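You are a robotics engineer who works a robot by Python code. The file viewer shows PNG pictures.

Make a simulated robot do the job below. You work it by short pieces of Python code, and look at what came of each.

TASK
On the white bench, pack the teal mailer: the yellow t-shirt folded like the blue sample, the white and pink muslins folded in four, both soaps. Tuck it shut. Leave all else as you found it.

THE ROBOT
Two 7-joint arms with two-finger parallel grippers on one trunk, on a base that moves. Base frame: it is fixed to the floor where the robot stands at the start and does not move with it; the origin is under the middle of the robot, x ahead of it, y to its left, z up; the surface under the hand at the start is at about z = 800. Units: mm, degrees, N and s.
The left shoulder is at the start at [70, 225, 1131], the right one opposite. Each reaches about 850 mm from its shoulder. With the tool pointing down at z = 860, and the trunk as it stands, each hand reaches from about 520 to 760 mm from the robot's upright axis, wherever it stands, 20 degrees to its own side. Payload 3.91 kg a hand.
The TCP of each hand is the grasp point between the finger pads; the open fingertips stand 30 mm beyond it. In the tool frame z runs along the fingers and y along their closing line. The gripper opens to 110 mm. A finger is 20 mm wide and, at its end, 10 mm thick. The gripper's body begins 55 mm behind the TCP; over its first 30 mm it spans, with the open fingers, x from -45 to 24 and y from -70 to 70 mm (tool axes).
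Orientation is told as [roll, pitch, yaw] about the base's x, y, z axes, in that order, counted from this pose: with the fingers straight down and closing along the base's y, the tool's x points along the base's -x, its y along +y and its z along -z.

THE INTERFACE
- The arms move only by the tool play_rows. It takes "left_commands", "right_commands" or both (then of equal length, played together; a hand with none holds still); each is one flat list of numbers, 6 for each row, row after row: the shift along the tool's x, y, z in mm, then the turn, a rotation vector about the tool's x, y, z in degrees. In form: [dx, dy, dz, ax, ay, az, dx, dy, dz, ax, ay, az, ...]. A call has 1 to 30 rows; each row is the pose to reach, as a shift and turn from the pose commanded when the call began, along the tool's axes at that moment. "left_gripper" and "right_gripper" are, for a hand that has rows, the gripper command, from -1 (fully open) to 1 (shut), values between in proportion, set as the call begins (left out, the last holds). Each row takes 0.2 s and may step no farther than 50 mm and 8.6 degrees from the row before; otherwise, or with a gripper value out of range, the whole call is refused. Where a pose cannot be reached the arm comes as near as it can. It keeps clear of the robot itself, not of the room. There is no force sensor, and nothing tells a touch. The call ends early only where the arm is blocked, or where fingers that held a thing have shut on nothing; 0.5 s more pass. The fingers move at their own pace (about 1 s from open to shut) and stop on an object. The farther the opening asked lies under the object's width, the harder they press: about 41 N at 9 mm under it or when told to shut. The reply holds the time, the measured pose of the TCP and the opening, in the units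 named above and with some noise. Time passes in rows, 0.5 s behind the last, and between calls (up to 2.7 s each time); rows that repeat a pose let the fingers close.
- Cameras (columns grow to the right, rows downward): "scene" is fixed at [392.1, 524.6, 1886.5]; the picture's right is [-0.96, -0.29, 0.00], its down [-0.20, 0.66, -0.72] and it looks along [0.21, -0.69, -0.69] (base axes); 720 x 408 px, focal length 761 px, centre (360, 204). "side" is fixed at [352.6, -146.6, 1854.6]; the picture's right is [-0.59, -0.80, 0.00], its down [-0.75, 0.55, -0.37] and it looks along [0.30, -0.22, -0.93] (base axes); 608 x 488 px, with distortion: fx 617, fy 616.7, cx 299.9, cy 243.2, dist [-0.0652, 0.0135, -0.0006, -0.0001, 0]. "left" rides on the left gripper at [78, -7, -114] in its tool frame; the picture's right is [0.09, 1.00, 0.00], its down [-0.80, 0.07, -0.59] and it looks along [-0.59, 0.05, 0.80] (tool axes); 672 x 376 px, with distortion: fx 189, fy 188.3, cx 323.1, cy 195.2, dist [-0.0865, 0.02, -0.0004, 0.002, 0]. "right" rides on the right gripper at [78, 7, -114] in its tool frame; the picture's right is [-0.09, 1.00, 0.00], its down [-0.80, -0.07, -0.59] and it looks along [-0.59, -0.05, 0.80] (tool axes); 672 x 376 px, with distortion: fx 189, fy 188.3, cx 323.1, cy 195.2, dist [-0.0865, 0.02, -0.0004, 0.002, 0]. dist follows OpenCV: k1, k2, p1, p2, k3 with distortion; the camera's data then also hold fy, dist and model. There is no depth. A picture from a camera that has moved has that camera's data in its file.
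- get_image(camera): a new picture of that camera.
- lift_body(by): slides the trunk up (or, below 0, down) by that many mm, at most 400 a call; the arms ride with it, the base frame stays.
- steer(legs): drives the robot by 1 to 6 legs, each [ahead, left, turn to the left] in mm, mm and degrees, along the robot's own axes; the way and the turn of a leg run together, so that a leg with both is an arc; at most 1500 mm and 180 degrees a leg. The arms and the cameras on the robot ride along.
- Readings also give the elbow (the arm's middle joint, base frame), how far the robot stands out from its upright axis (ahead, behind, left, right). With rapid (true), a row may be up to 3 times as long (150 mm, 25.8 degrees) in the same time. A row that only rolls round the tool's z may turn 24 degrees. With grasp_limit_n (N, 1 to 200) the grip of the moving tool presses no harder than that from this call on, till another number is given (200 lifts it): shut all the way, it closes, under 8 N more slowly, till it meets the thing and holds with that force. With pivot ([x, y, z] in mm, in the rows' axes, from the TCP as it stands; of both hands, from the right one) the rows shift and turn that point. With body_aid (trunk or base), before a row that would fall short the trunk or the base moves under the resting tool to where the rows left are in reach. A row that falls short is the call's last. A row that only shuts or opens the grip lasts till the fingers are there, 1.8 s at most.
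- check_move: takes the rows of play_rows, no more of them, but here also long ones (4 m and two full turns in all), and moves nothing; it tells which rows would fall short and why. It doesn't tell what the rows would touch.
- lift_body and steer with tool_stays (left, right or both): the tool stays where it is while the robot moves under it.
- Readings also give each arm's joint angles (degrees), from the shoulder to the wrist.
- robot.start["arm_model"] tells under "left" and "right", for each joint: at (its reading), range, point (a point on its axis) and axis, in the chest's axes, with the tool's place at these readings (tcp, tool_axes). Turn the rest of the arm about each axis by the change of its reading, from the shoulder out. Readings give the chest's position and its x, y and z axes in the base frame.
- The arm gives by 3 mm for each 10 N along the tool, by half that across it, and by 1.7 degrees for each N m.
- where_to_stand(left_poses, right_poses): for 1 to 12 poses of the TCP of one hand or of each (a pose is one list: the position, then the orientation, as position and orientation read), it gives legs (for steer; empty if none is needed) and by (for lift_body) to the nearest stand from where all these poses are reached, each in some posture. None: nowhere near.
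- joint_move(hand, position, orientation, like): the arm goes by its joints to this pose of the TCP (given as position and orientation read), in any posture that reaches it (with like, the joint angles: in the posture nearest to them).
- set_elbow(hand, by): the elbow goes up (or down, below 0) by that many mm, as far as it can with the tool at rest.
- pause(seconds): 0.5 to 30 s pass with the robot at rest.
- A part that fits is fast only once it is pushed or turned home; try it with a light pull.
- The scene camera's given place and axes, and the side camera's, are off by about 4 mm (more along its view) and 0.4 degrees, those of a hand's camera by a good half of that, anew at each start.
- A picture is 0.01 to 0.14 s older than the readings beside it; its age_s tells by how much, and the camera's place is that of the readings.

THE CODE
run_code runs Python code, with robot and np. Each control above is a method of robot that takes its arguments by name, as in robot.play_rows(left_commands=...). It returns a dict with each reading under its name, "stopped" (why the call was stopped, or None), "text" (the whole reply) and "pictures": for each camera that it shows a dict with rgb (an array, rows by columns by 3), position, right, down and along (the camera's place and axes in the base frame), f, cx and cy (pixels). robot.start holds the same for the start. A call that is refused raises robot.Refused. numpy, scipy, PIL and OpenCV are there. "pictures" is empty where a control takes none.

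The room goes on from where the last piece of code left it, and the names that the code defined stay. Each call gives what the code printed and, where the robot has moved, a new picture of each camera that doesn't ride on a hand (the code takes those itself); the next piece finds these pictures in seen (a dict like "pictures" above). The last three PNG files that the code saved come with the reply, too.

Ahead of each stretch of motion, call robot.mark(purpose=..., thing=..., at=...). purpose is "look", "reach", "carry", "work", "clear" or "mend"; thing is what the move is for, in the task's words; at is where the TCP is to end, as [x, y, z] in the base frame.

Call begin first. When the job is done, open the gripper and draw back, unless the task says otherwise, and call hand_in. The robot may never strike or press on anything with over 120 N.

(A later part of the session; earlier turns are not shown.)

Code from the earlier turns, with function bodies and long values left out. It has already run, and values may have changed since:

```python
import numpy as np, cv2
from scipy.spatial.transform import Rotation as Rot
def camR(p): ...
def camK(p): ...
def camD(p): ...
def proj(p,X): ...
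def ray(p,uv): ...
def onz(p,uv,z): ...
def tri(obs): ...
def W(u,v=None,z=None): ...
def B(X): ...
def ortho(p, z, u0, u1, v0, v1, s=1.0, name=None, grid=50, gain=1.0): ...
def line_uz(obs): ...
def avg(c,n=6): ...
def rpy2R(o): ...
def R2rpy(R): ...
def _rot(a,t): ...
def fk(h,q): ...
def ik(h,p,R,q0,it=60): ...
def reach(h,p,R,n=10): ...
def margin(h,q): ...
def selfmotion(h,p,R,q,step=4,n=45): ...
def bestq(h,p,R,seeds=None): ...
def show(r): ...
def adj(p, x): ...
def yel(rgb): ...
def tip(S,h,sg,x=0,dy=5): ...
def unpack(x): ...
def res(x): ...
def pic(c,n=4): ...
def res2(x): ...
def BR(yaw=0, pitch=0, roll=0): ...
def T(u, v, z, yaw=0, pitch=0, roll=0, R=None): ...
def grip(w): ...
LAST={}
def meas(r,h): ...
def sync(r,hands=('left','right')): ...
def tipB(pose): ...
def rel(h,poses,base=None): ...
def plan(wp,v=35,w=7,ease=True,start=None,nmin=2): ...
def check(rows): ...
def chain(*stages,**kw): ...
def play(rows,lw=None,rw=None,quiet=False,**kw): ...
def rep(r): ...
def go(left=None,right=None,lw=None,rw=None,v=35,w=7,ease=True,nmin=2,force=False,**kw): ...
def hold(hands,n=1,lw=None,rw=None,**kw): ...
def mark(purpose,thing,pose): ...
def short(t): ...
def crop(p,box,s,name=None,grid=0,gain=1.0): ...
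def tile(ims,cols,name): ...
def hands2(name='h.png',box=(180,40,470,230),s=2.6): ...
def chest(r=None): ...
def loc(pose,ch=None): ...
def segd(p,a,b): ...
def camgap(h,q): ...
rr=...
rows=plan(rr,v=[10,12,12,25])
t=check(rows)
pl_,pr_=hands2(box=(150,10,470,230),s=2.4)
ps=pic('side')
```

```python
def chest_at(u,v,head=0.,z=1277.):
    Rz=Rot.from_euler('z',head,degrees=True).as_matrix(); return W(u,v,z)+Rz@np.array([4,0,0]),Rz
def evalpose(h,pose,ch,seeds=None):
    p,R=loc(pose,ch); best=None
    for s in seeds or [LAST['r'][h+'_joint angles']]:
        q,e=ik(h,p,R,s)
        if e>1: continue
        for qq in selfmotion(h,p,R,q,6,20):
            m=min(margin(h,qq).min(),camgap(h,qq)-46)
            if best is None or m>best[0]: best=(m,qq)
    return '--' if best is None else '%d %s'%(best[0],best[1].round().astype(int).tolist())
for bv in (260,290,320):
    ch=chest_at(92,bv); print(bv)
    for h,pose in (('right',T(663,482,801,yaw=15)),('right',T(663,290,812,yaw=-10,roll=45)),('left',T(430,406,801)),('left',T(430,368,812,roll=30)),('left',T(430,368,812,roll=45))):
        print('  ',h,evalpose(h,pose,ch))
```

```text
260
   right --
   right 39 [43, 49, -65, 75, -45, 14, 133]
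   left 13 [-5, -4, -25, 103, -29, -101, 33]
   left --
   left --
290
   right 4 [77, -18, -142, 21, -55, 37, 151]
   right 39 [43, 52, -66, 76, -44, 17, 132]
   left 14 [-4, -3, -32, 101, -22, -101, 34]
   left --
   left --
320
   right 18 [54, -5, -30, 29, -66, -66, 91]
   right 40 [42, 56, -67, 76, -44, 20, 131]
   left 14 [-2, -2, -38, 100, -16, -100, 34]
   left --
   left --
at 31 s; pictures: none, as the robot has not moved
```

```python
def drive(u,v,head=None,**kw):
    x,y,h=LAST['r']['robot x, y, heading']; d=W(u,v,0)[:2]-[x,y]
    dh=0 if head is None else head-h
    # a leg with a turn is an arc: invert it
    a=np.radians(dh); c,s=np.cos(np.radians(h)),np.sin(np.radians(h)); dl=np.array([c*d[0]+s*d[1],-s*d[0]+c*d[1]])
    if abs(a)>1e-3:
        M=np.array([[np.sin(a),-(1-np.cos(a))],[1-np.cos(a),np.sin(a)]])/a; dl=np.linalg.solve(M,dl)
    r=robot.steer(legs=[[float(dl[0]),float(dl[1]),float(dh)]],**kw); sync(r)
    if r['stopped']: print('STOPPED',r['text'])
    x,y,h=r['robot x, y, heading']; print('base uv',B([x,y,0])[:2].round(1),'heading',h); rep(r); return r
mark('reach','yellow t-shirt',T(662,482,815))
r=drive(95,312)
app={'left':[T(431,408,815)],'right':[T(662,482,815,yaw=15,pitch=5)]}
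f={'left':[T(431,407,800),T(431,398,822,pitch=6),T(431,374,846,pitch=14),T(431,362,836,pitch=12,roll=8),T(431,368,811,pitch=3,roll=12)],
   'right':[T(662,482,800,yaw=15,pitch=5),T(662,467,840,yaw=15,pitch=5),T(662,385,900,yaw=3,roll=15),T(662,305,868,yaw=-8,roll=35),T(662,276,815,yaw=-10,roll=45)]}
print(short(check(chain(app,f))))
```

```text
base uv [ 94.4 311.8] heading -0.5
t 33.2 base [193.1, 262.4, -0.5] chest z 1277.2
  left tip [438.2 490.2 850. ] err [0. 0. 0.] ang 0.0 w 24.1 q [-12, 12, -30, 122, -10, -88, 23] el [ 29. 584. 985.]
  right tip [660.1 546.6 859.8] err [0. 0. 0.] ang 0.0 w 23.6 q [78, -9, -99, 44, -70, -22, 161] el [ 484.  276. 1212.]
every row is in reach
at 33 s; pictures: scene, side
```

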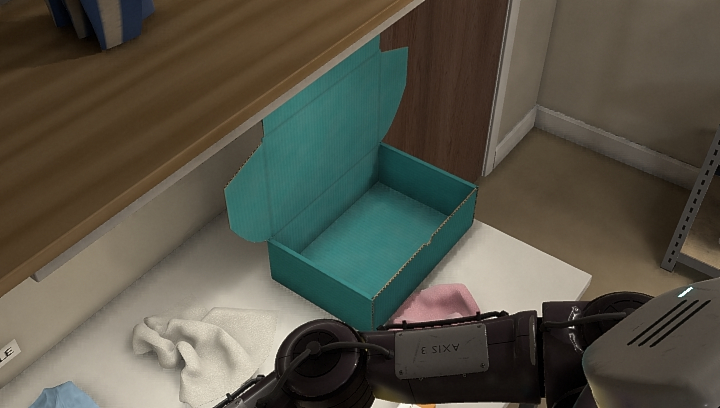

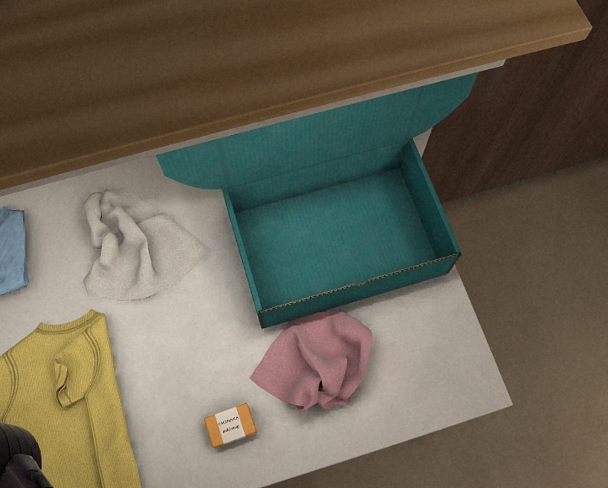

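```python
ps=pic('side'); pl_=pic('left'); pr_=pic('right')
tile([ortho(p,804,390,810,140,540,1.8,None,50,g) for p,g in ((pl_,1),(pr_,1),(ps,1.2))]+[crop(ps,(20,300,140,426),6,None,10,1.2)],2,'c2.png')
```

```text
at 33 s; pictures: c2.png
```

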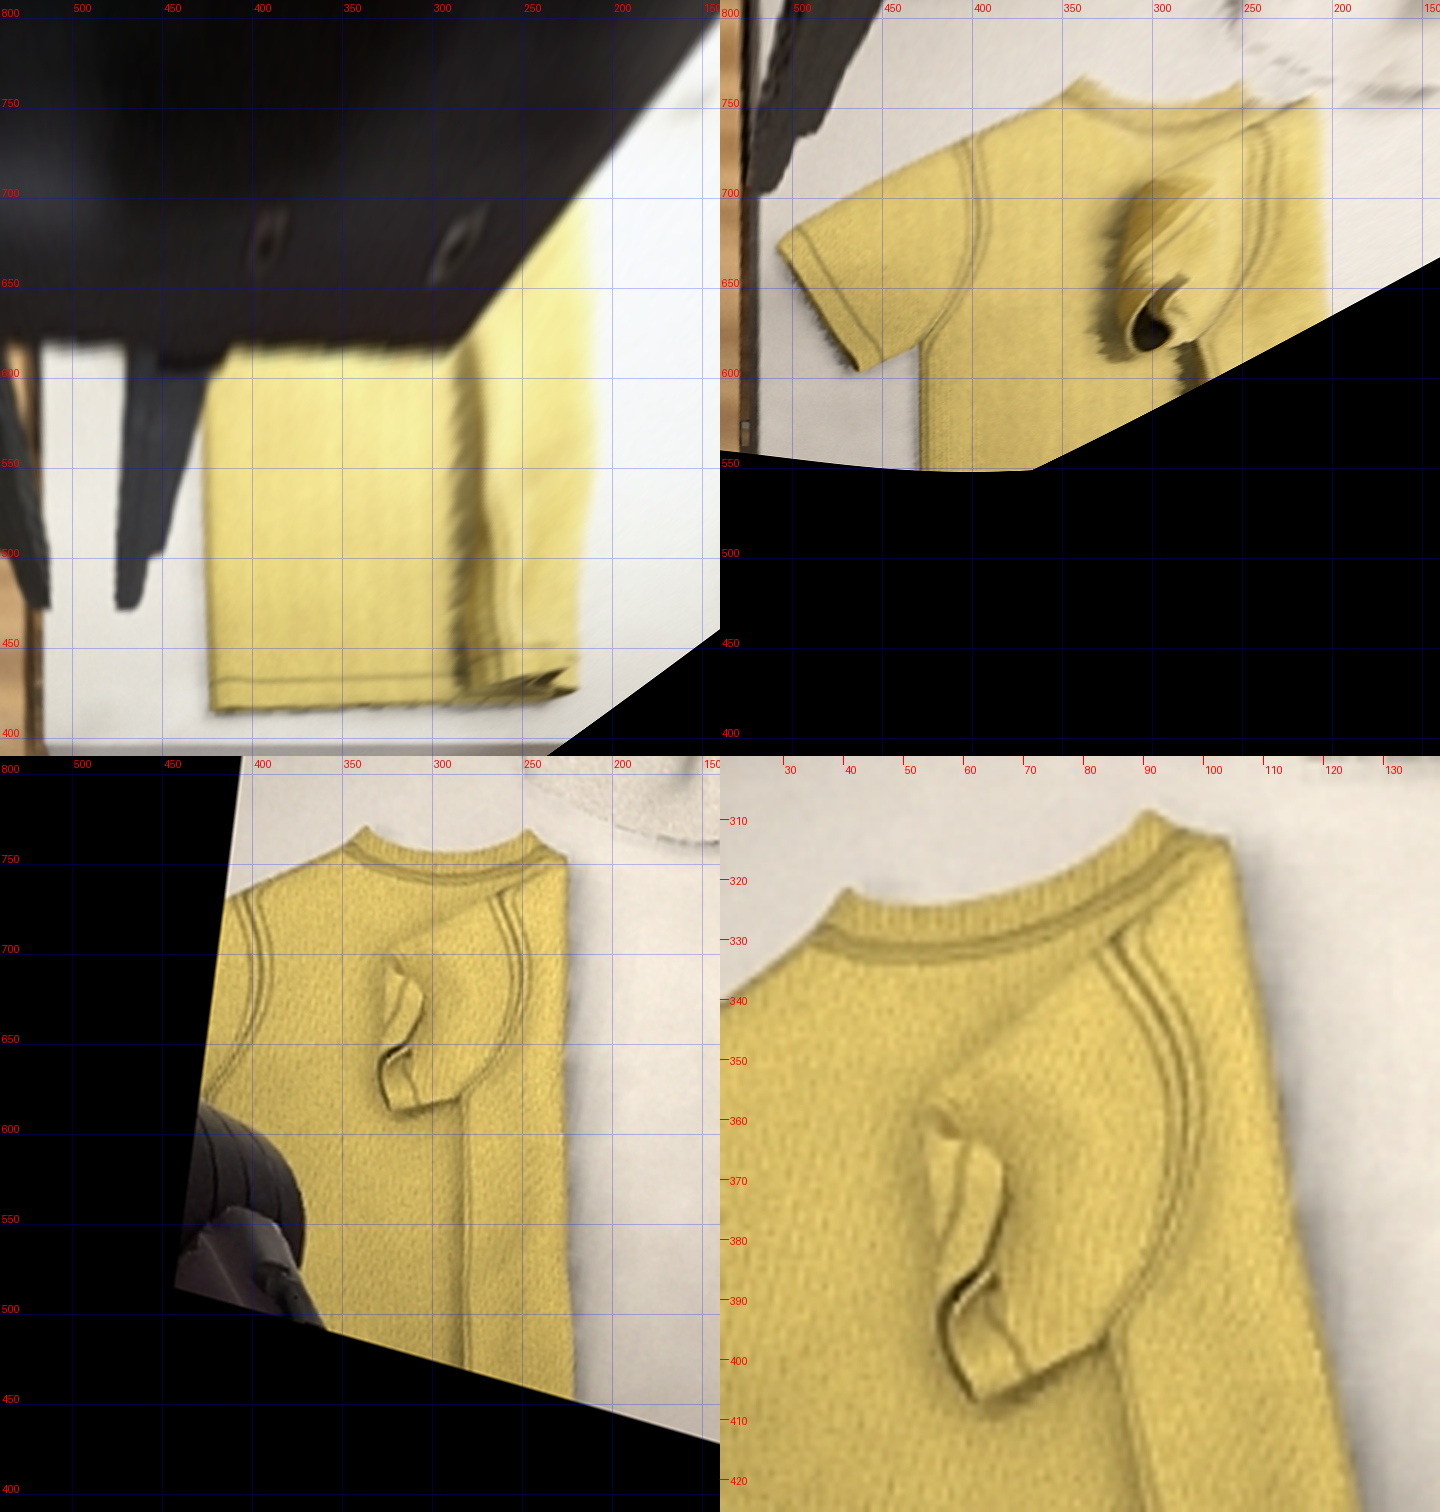

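```python
def opx(p,u,v,z): return proj(p,W(u,v,z))
def tri_o(items):
    # items: (picture, u, v, z of the map in which the point was read)
    X,e=tri([(p,opx(p,u,v,z)) for p,u,v,z in items]); return B(X).round(1),e
print('underarm',tri_o([(ps,621,284,804),(pr_,620,266,804)]))
print('seam mid',tri_o([(ps,690,251,804),(pr_,695,235,804)]))
print('seam top',tri_o([(ps,734,263,804),(pr_,741,243,804)]))
print('cuff low corner',tri_o([(ps,613,322,804),(pr_,614,303,804)]))
print('cuff tip',tri_o([(ps,682,305,804),(pr_,709,267,804)]))
print('hem flap corner',tri_o([(ps,500,281,804),(pl_,500,266,804)]))
crop(pr_,(90,50,230,160),8,'c1.png',10)
```

```text
underarm (array([617.3, 281.1, 812.8]), [1.6, 1.6])
seam mid (array([688. , 249.2, 811.2]), [0.1, 0.1])
seam top (array([730.4, 260.3, 813.2]), [0.6, 0.6])
cuff low corner (array([610. , 318.6, 814.2]), [0.7, 0.7])
cuff tip (array([682.3, 301.7, 822.7]), [5.8, 5.8])
hem flap corner (array([495.9, 276.7, 811.3]), [3.8, 3.8])
at 33 s; pictures: c1.png
```

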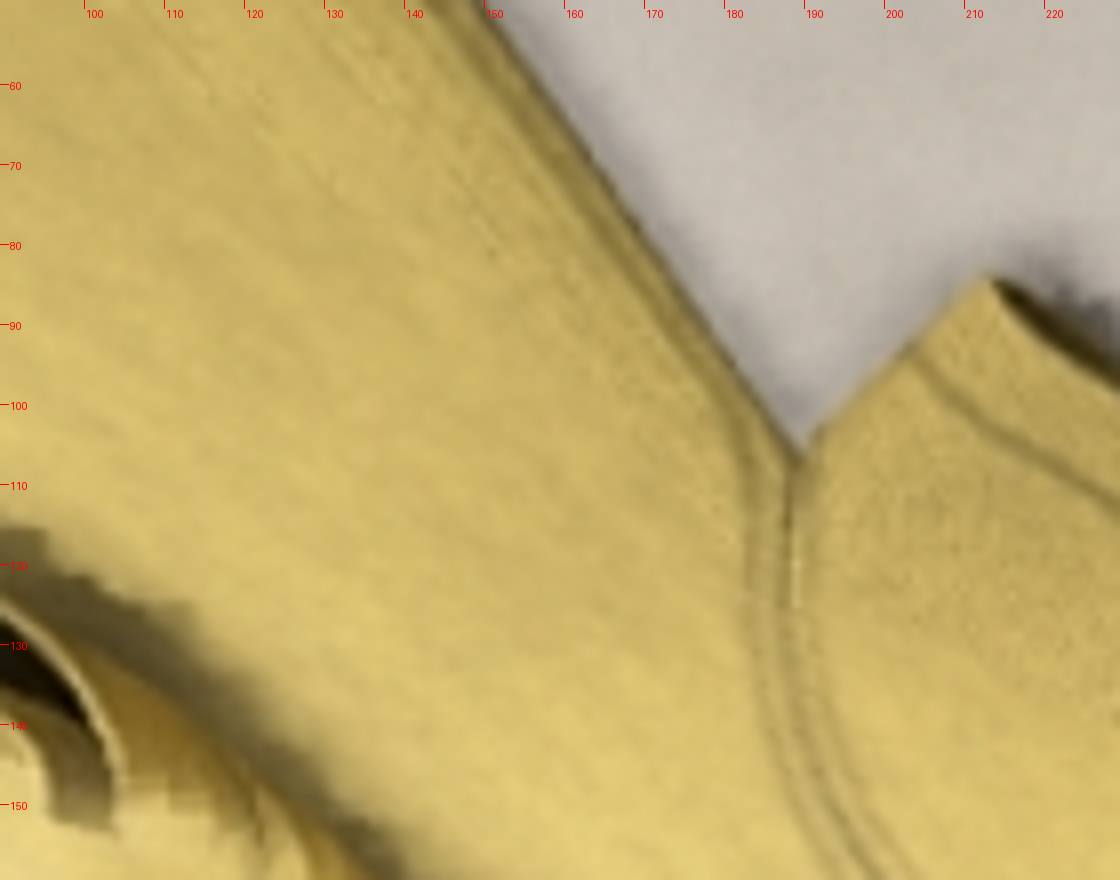

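```python
wp={'right':[T(670,330,858,pitch=10),T(674,268,835,pitch=4),T(674,282,814.5,pitch=2),T(672,325,814,pitch=2),T(670,365,815,pitch=3),T(662,482,818,yaw=15,pitch=5)],
    'left':[T(434,440,835,pitch=10),T(433,430,828,pitch=6),T(432,425,825,pitch=4),T(432,418,820,pitch=2),T(431,412,817),T(431,409,816)]}
rows=plan(wp,v=[40,30,14,12,14,30]); t=check(rows); print(len(rows['left']),short(t)); assert 'every' in t
mark('mend','yellow t-shirt',rows['right'][-1])
r=play(rows,lw=22,rw=22)
ps=pic('side'); pl_=pic('left'); pr_=pic('right')
tile([ortho(p,803,390,810,140,540,1.8,None,50,g) for p,g in ((pl_,1),(pr_,1),(ps,1.2))]+[crop(pr_,(100,20,400,230),2.4,None,20)],2,'c2.png')
```

```text
22 every row is in reach
t 38.0 base [193.1, 262.4, -0.5] chest z 1277.2
  left tip [430.9 407.5 816.4] err [-0.1 -1.5  0.4] ang 0.2 w 21.1 q [-2, 0, -39, 104, -7, -103, 27] el [ 97. 535. 977.]
  right tip [662.  480.6 818.1] err [ 0.  -1.4  0.1] ang 0.1 w 23.6 q [76, -2, -100, 41, -70, -6, 137] el [ 498.  242. 1200.]
at 38 s; pictures: scene, side, c2.png
```

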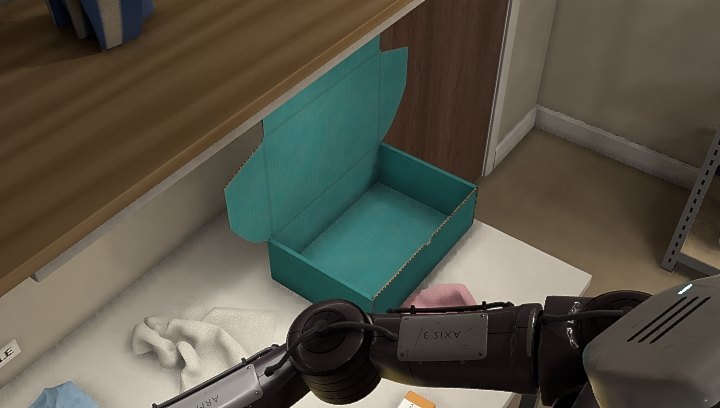

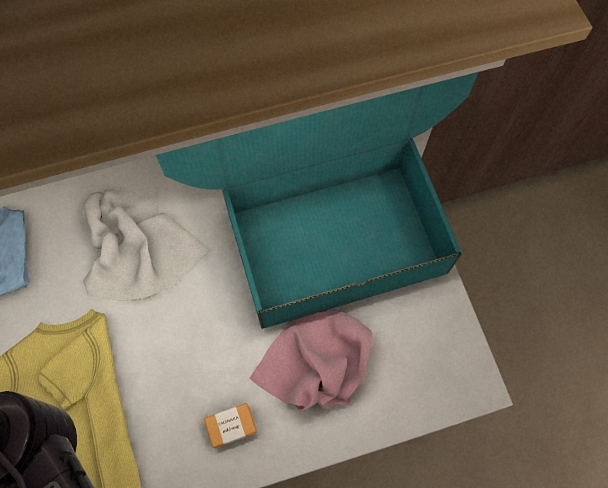

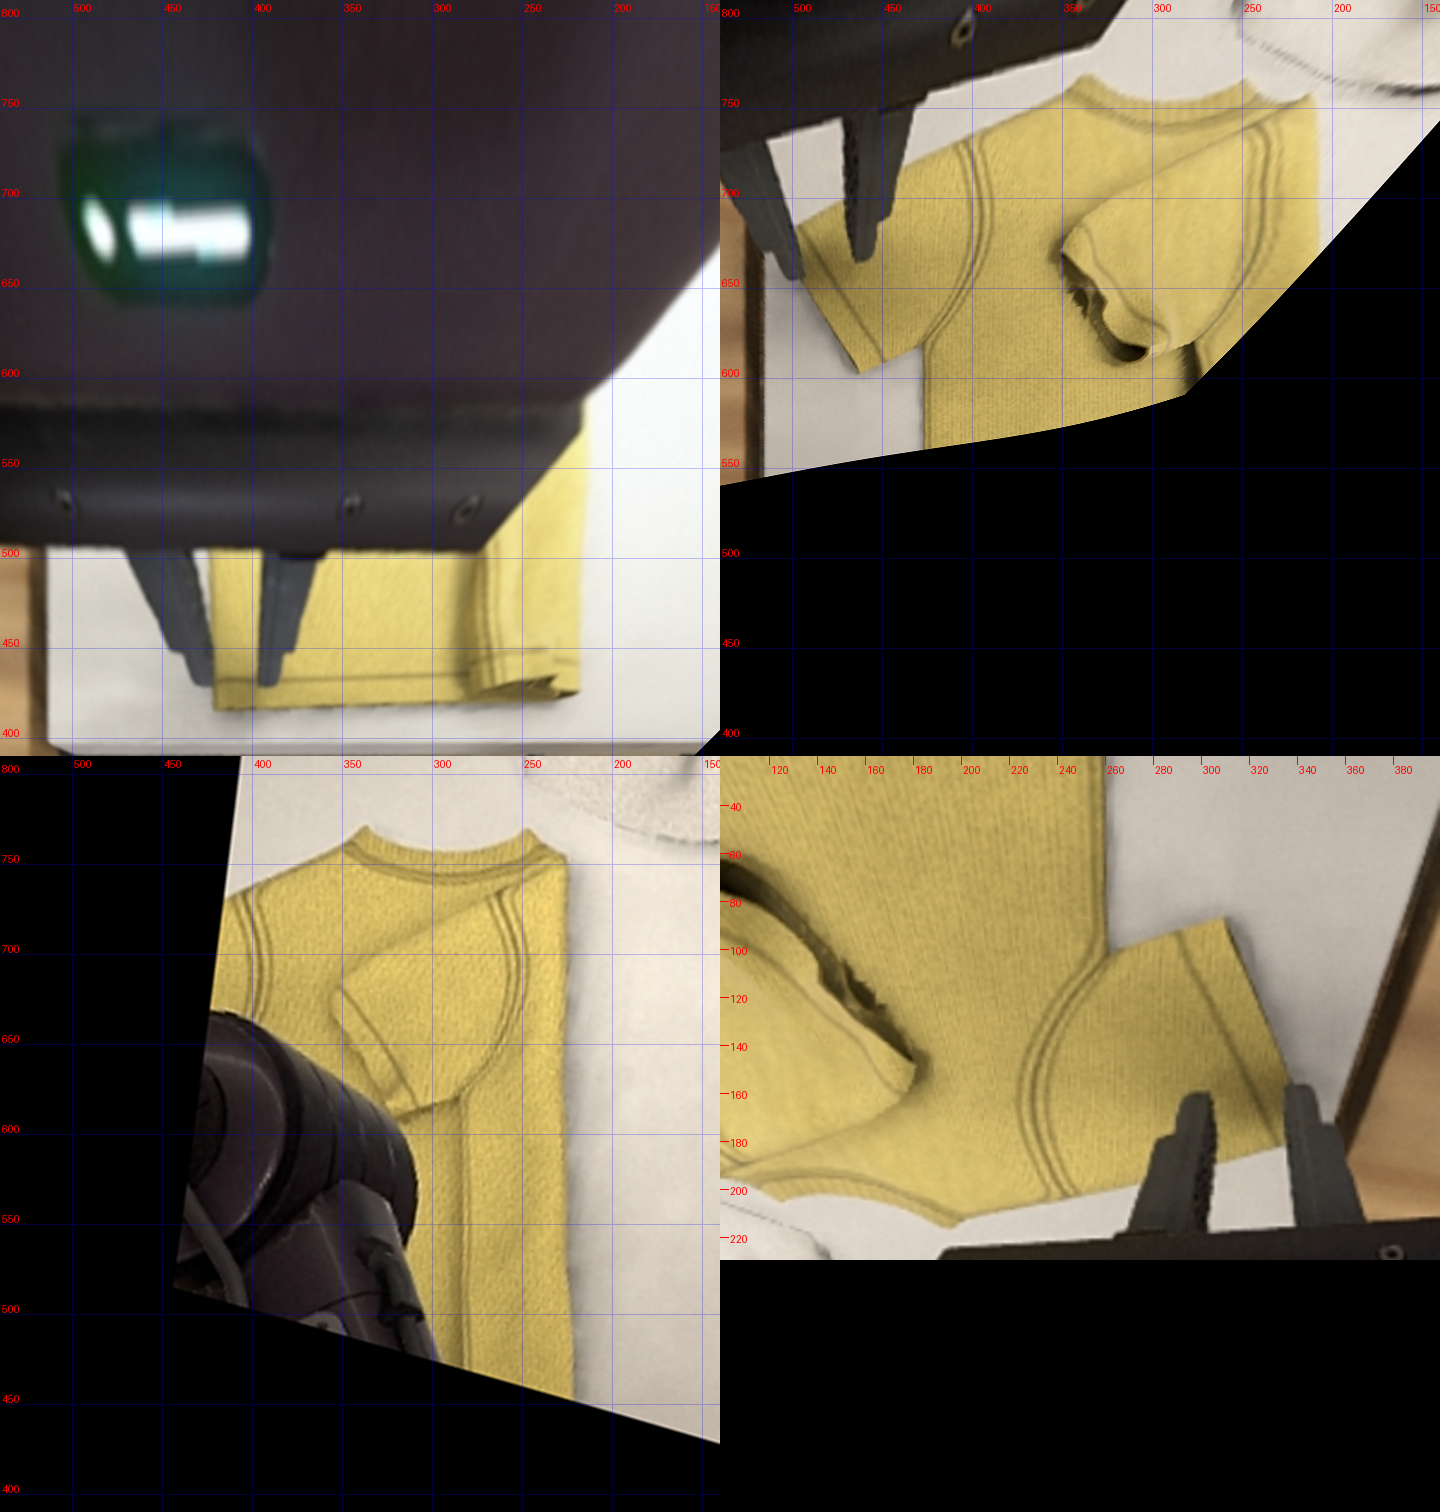

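```python
sync(LAST['r'])
mark('reach','yellow t-shirt',T(662,482,800,yaw=15))
r=go(left=[T(431,407,800)],right=[T(662,482,800,yaw=15)],v=9)
r=hold(['left','right'],4,lw=0,rw=0,grasp_limit_n=7)
ps=pic('side'); pl_=pic('left'); pr_=pic('right')
tile([crop(pl_,(265,110,385,220),6,None,10),crop(pr_,(265,90,385,200),6,None,10),ortho(ps,803,390,810,140,540,1.6,None,50,1.2),ortho(pl_,803,390,810,140,540,1.6,None,50,1.2)],2,'c2.png')
```

```text
t 39.3 base [193.1, 262.4, -0.5] chest z 1277.4
  left tip [431.3 407.1 802. ] err [0.3 0.1 2. ] ang 0.3 w 21.1 q [-2, 0, -39, 102, -7, -100, 27] el [ 96. 537. 977.]
  right tip [663.5 483.8 802.5] err [1.5 1.8 2.5] ang 0.2 w 19.7 q [73, -13, -106, 17, -70, 6, 128] el [ 465.  292. 1190.]
t 45.1 base [193.1, 262.4, -0.5] chest z 1277.3
  left tip [431.6 406.1 802.2] err [ 0.6 -0.9  2.2] ang 0.4 w 2.7 q [-2, 0, -39, 102, -7, -100, 27] el [ 96. 537. 977.]
  right tip [663.9 484.  802.5] err [1.9 2.  2.5] ang 0.4 w 0.0 q [73, -13, -106, 17, -70, 7, 127] el [ 465.  292. 1189.]
at 45 s; pictures: scene, side, c2.png
```

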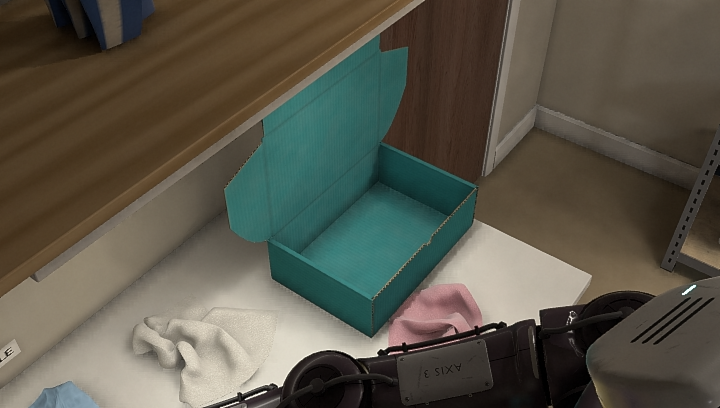

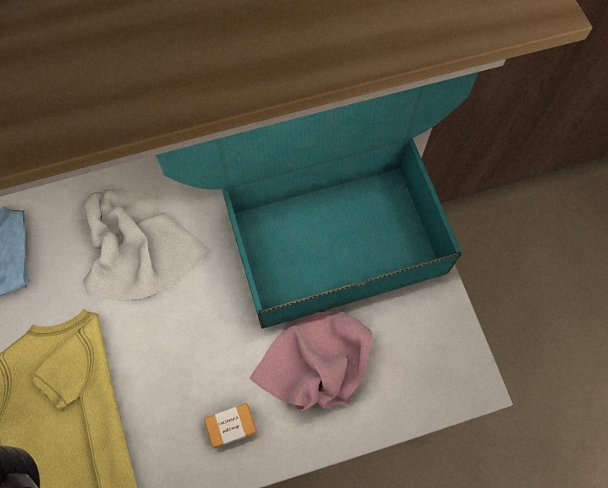

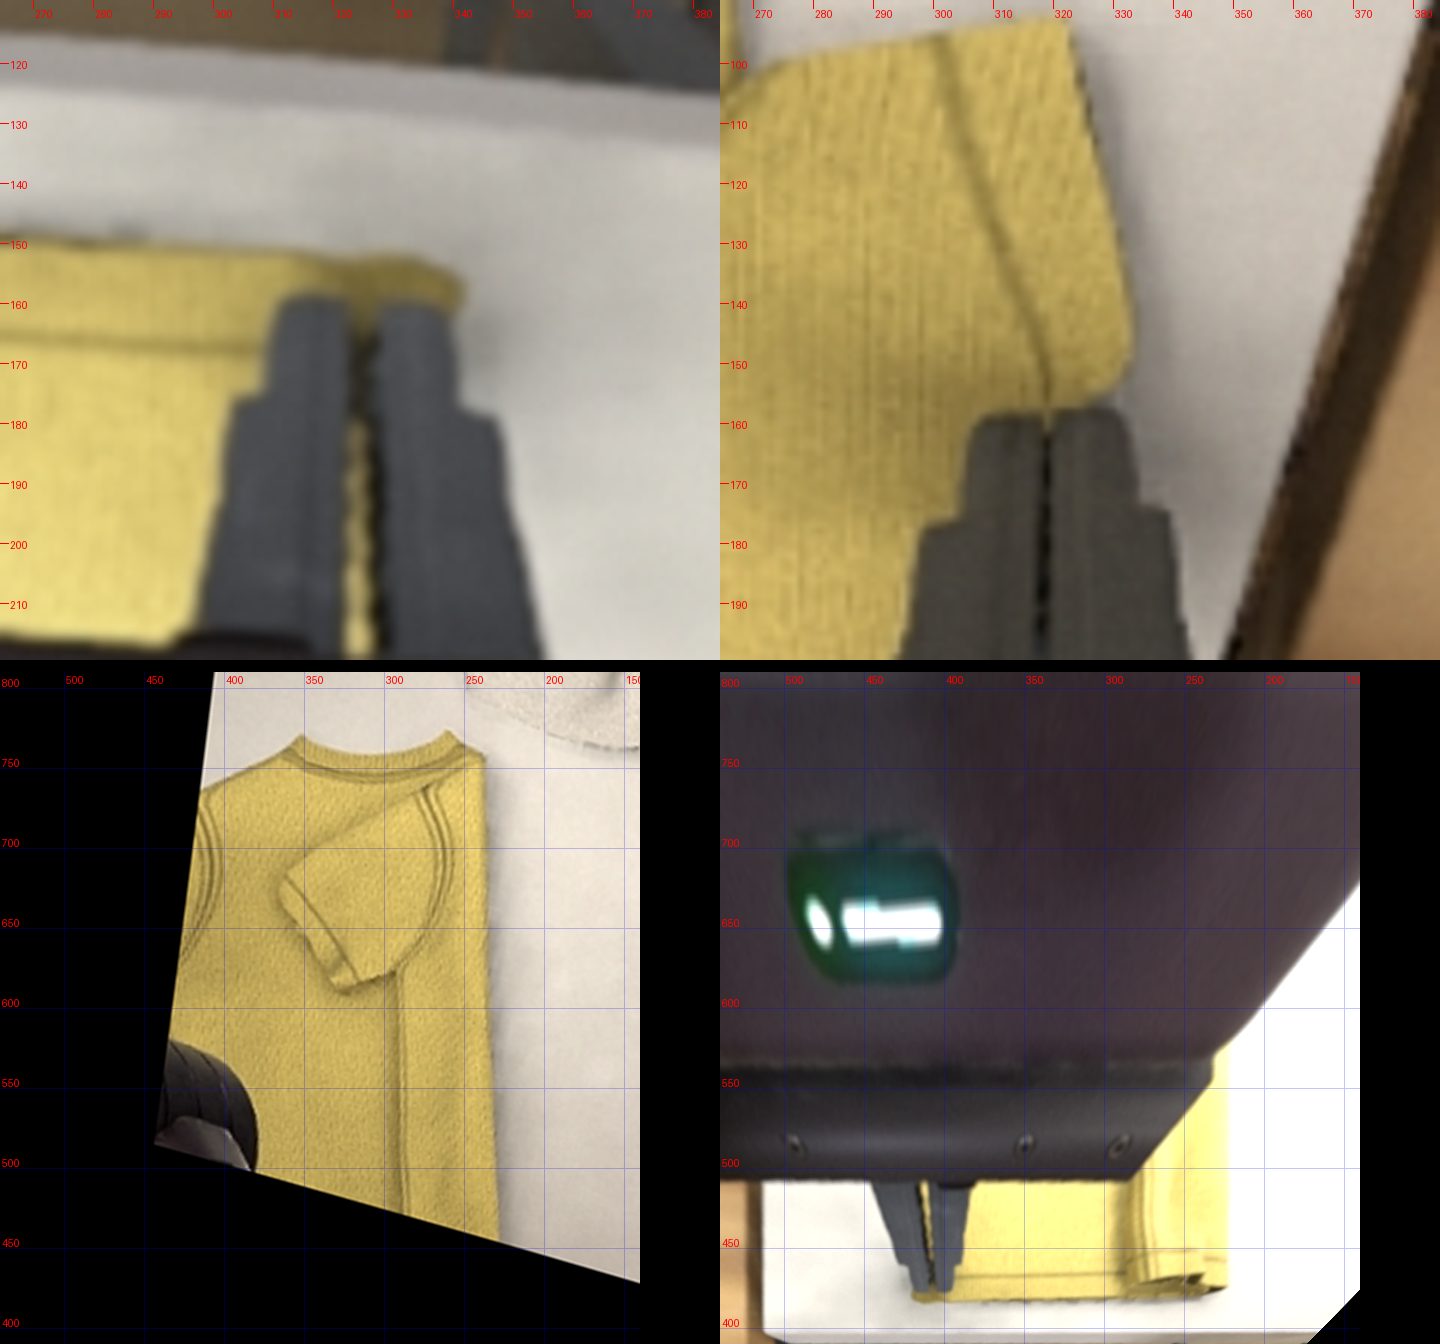

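```python
mark('mend','yellow t-shirt',T(660,480,808,yaw=15))
r=go(left=[T(432,406,810)],right=[T(661,482,810,yaw=15)],v=8,lw=33,rw=33,nmin=3,grasp_limit_n=20)
pl_=pic('left'); pr_=pic('right')
tile([ortho(pl_,803,390,510,350,480,5,None,10,1),ortho(pr_,803,590,710,420,550,5,None,10,1)],2,'c2.png')
```

```text
t 46.7 base [193.1, 262.4, -0.5] chest z 1277.2
  left tip [432.4 406.1 810. ] err [0.4 0.1 0. ] ang 0.4 w 32.8 q [-2, 0, -39, 103, -7, -102, 27] el [ 97. 535. 977.]
  right tip [660.9 482.4 809.9] err [-0.1  0.4 -0.1] ang 0.2 w 33.0 q [76, -8, -108, 28, -70, 7, 134] el [ 483.  272. 1201.]
at 47 s; pictures: scene, side, c2.png
```

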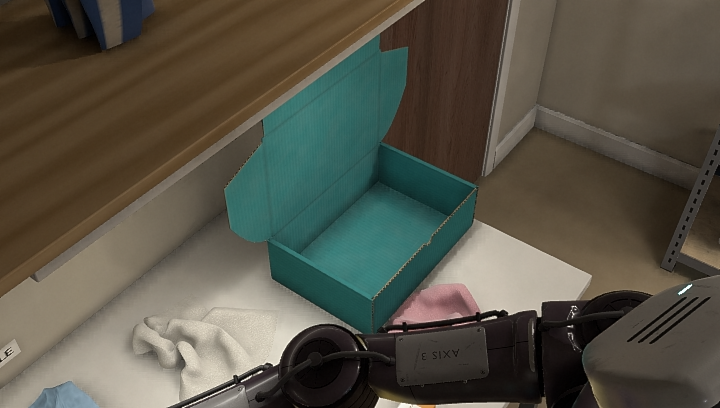

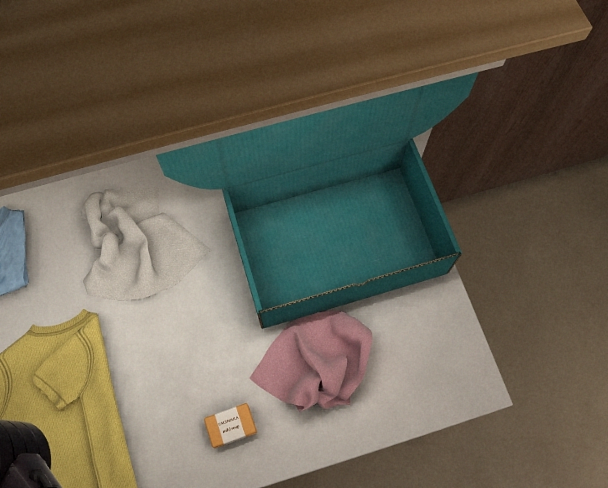

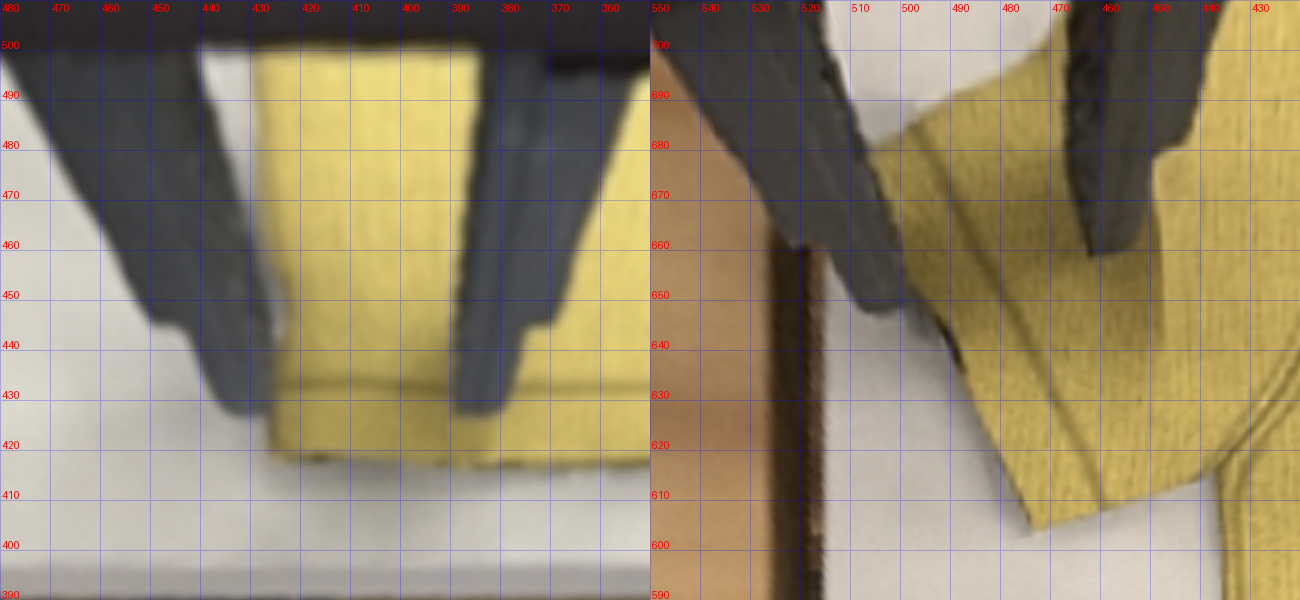

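```python
mark('reach','yellow t-shirt',T(660,476,799.5,yaw=15))
r=go(left=[T(433,403,799.5)],right=[T(659,475.5,799.5,yaw=15)],v=8,quiet=True)
r=hold(['left','right'],6,lw=0,rw=0,grasp_limit_n=7)
ps=pic('side'); pl_=pic('left'); pr_=pic('right')
tile([crop(pl_,(265,110,385,220),6,None,10),crop(pr_,(265,90,385,200),6,None,10),ortho(ps,808,390,810,140,540,1.6,None,50,1.2),ortho(pl_,808,390,810,140,540,1.6,None,50,1.)],2,'c2.png')
```

```text
t 51.6 base [193.1, 262.4, -0.5] chest z 1277.2
  left tip [433.9 402.8 802. ] err [ 0.9 -0.2  2.5] ang 0.2 w 4.9 q [-1, 0, -40, 101, -7, -100, 28] el [ 99. 536. 977.]
  right tip [659.6 475.5 802.5] err [ 0.6 -0.   3. ] ang 0.2 w 4.6 q [75, -7, -108, 30, -69, 6, 134] el [ 485.  266. 1197.]
at 52 s; pictures: scene, side, c2.png
```

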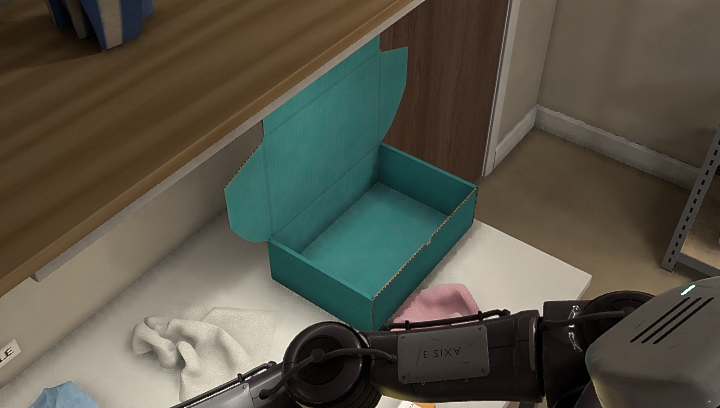

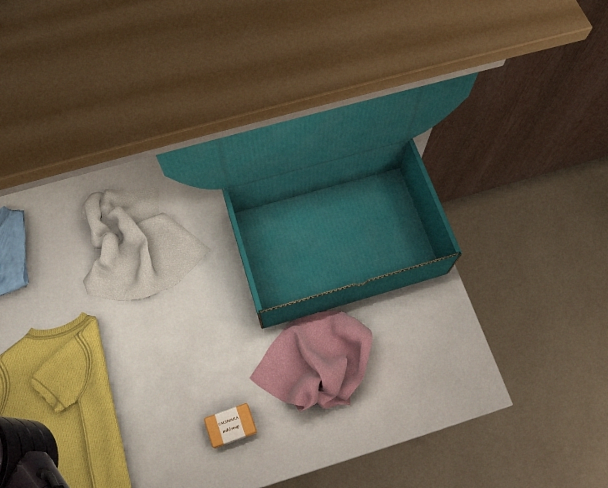

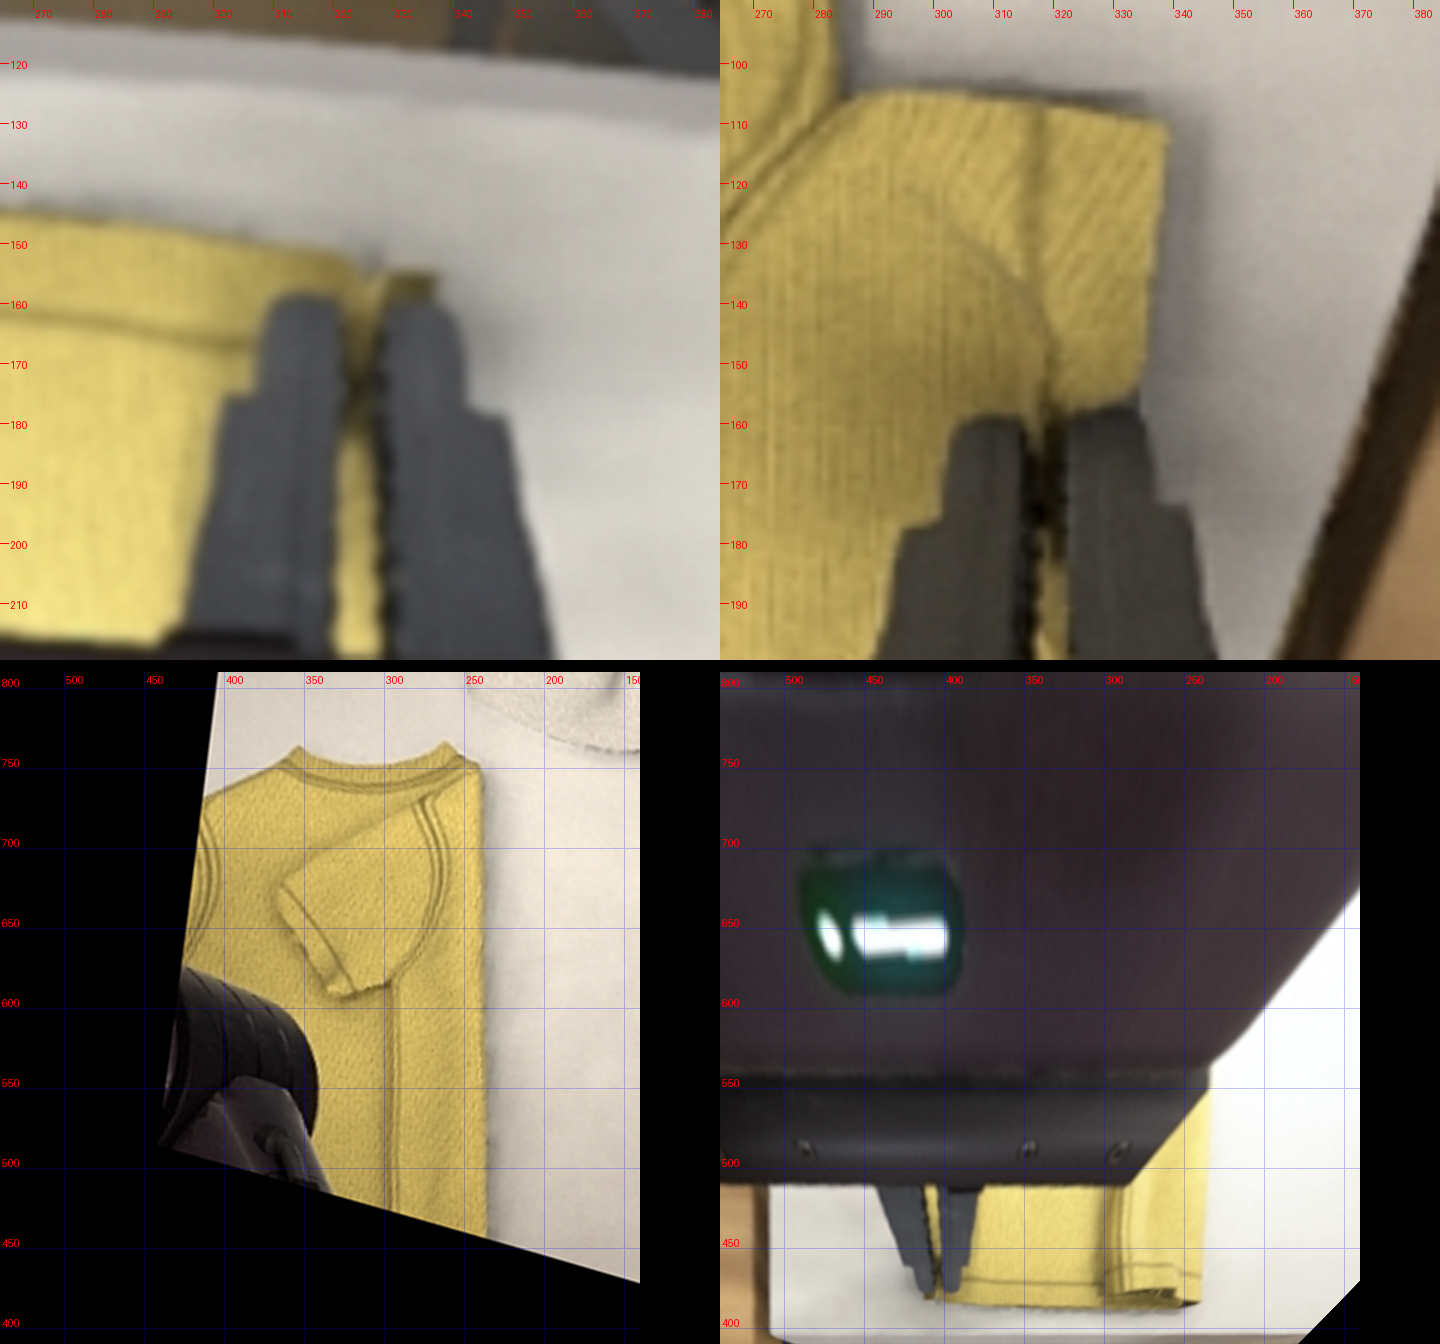

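```python
for rl in (30,24,18,12):
    f={'left':[T(433,396,820,pitch=6),T(433,373,844,pitch=12,roll=rl*.3),T(433,364,835,pitch=10,roll=rl*.7),T(433,376,815,pitch=2,roll=rl)],
       'right':[T(659,460,838,yaw=15),T(659,395,892,yaw=3,roll=15),T(658,338,866,yaw=-8,roll=35),T(657,318,826,yaw=-12,roll=45)]}
    rows=plan(f,v=20); t=check(rows); print(rl,len(rows['left']),short(t))
    if 'every' in t: break
assert 'every' in t
mark('work','yellow t-shirt',rows['right'][-1])
r=play(rows,grasp_limit_n=20)
ps=pic('side'); pl_=pic('left'); pr_=pic('right')
tile([crop(pl_,(200,70,440,230),3,None,20),crop(pr_,(200,50,440,230),3,None,20),ortho(pr_,810,390,810,140,540,1.6,None,50,1.),ortho(pl_,808,390,810,140,540,1.6,None,50,1.)],2,'c2.png')
```

```text
30 15 every row is in reach
t 55.8 base [193.1, 262.4, -0.5] chest z 1276.6
  left tip [433.4 375.  817. ] err [ 0.4 -1.   2. ] ang 1.8 w 4.2 q [21, -1, -71, 88, -5, -115, 52] el [201. 558. 999.]
  right tip [656.1 315.9 826. ] err [-0.9 -2.1 -0. ] ang 0.4 w 3.7 q [56, 57, -86, 84, -33, 18, 145] el [ 456.  -56. 1177.]
at 56 s; pictures: scene, side, c2.png
```

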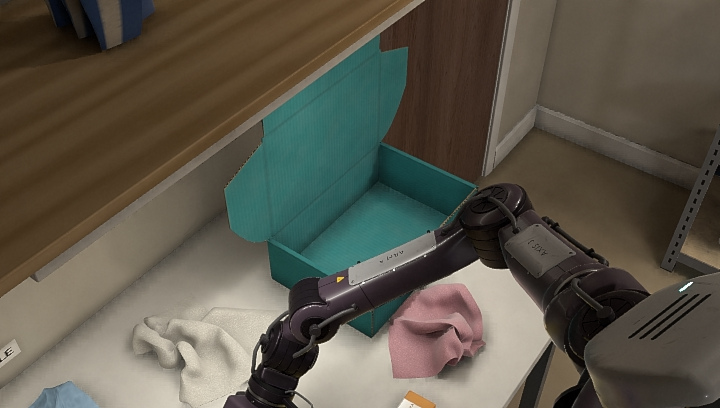

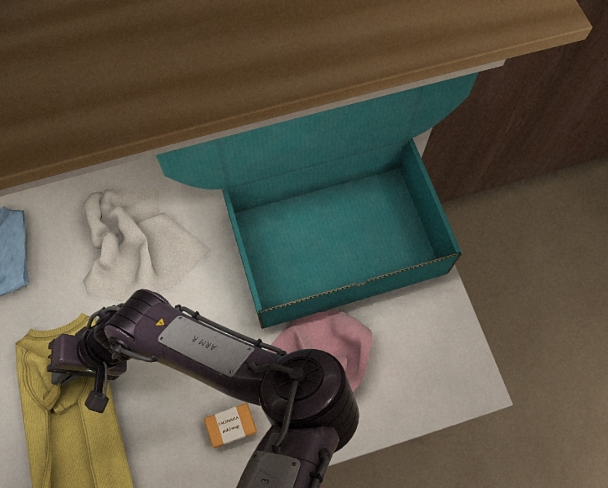

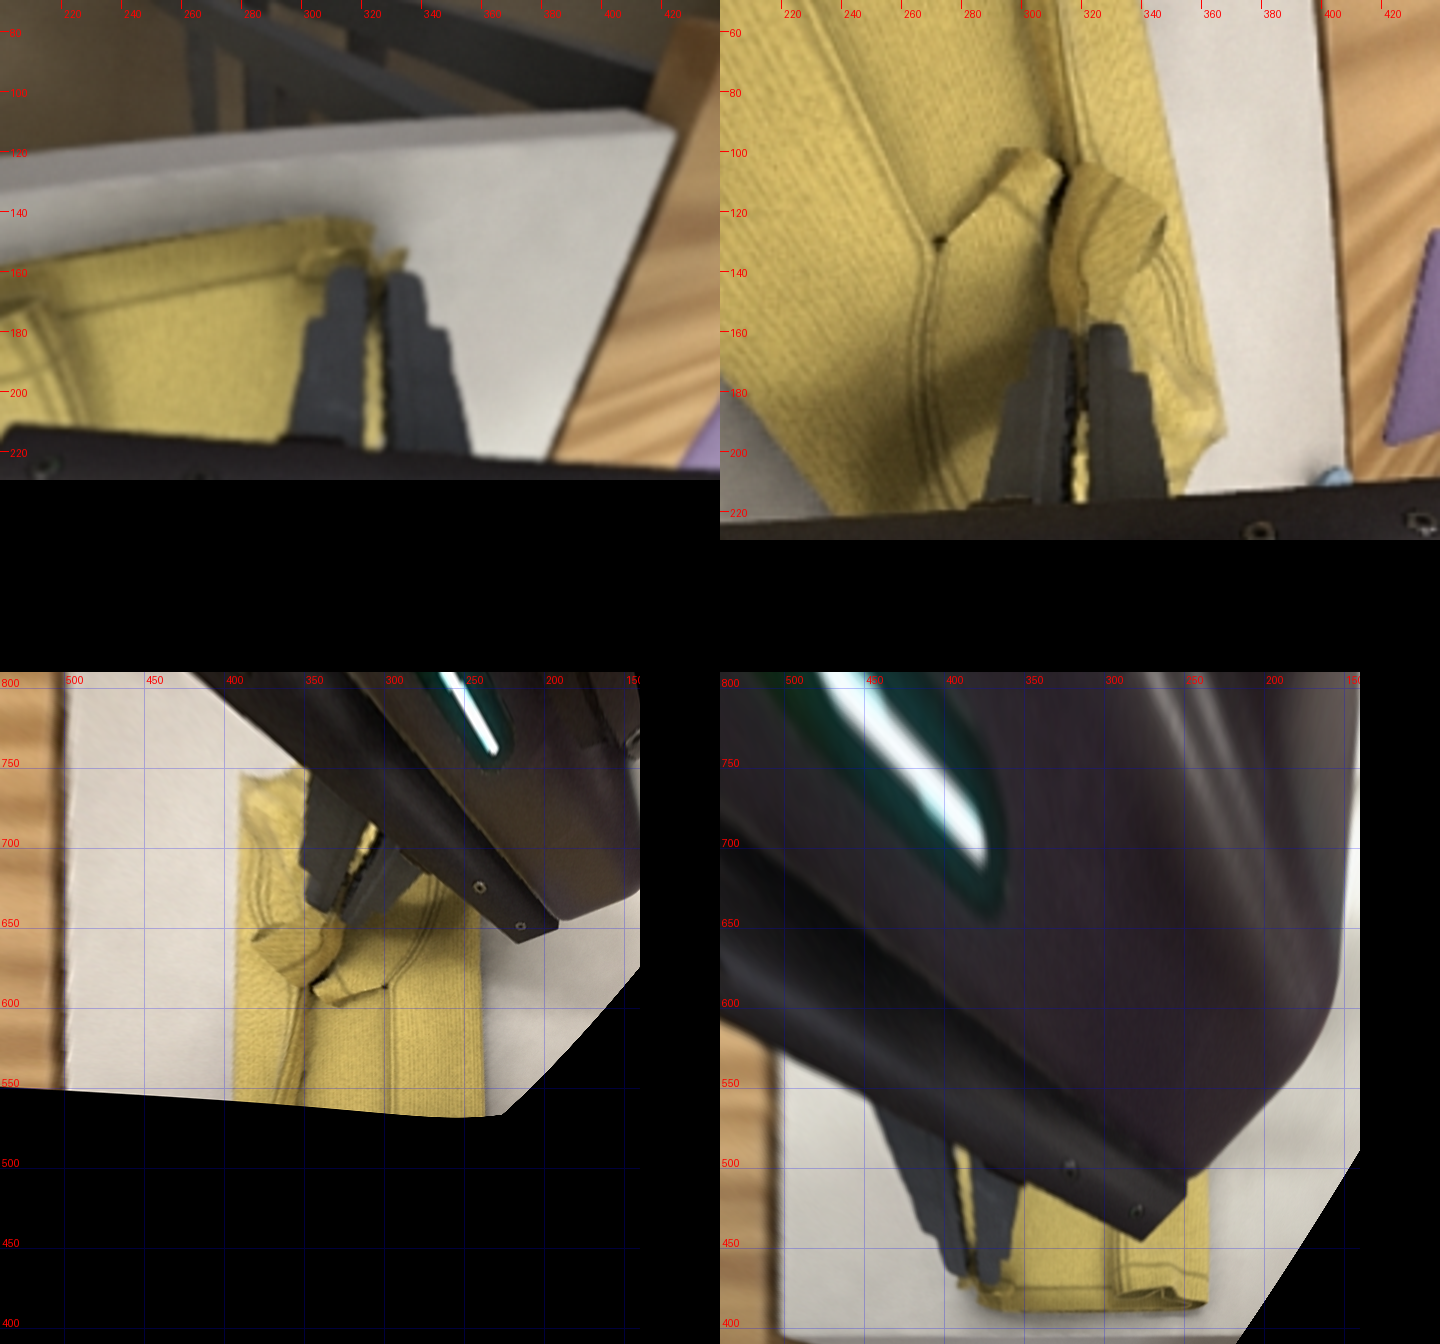

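```python
tile([ortho(ps,810,420,810,180,460,2.4,None,50,1.2),crop(pl_,(270,120,370,200),7,None,10,1.2)],2,'c2.png')
```

```text
at 56 s; pictures: c2.png
```

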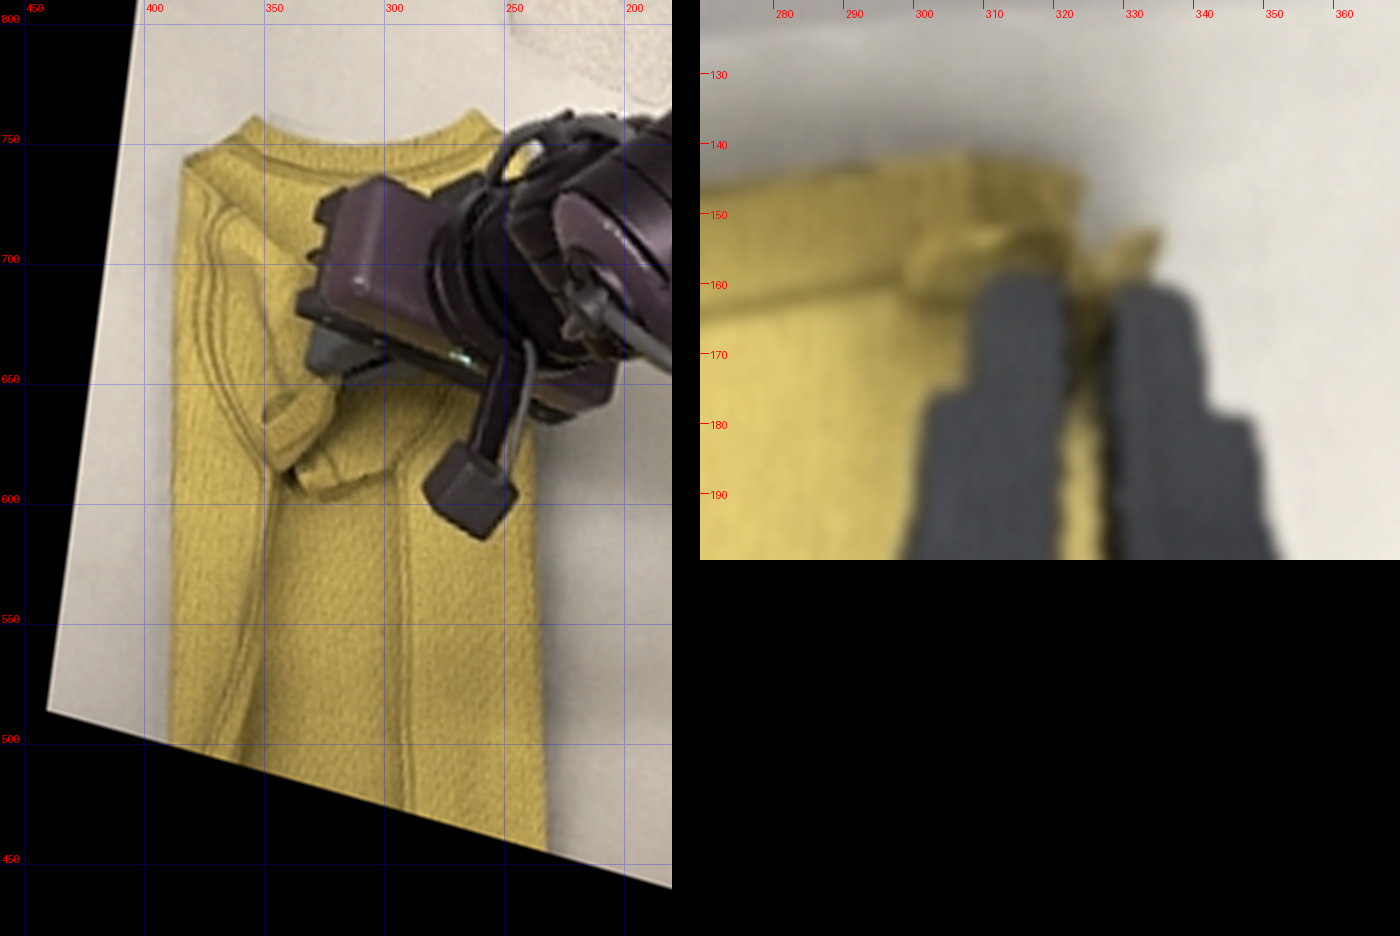

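```python
sync(LAST['r'])
a={'left':[T(433,367,815,pitch=4,roll=20)],'right':[T(656,306,825,yaw=-12,roll=38)]}
b={'left':[T(433,352,812.5,pitch=4,roll=10),T(433,322,812.5,pitch=5,roll=3),T(436,312,850,pitch=16)],
   'right':[T(657,290,822,yaw=-12,roll=24),T(659,252,821,yaw=-12,roll=15),T(655,240,870,yaw=-8,roll=10,pitch=10)]}
t=check(chain(a,b,v=14)); print(short(t)); assert 'every' in t
mark('work','yellow t-shirt',b['right'][-1])
r=play(plan(a,v=10),quiet=True)
r=hold(['left','right'],1,lw=18,rw=18,quiet=True)
r=play(plan(b,v=[12,12,25]))
ps=pic('side'); pl_=pic('left'); pr_=pic('right')
tile([ortho(ps,812,390,810,180,460,2,None,50,1.2),ortho(pr_,812,390,810,180,460,2,None,50,1.),ortho(pl_,808,390,810,180,460,2,None,50,1.)],3,'c2.png')
```

```text
every row is in reach
t 65.0 base [193.1, 262.4, -0.5] chest z 1276.3
  left tip [436.8 312.3 849.3] err [ 0.8  0.3 -0.7] ang 0.4 w 18.4 q [10, 6, -65, 107, -2, -95, 49] el [142. 576. 982.]
  right tip [656.3 242.2 869.9] err [ 1.3  2.2 -0.1] ang 0.6 w 17.7 q [74, 58, -92, 100, -62, -14, 155] el [ 472.  -56. 1227.]
at 65 s; pictures: scene, side, c2.png
```

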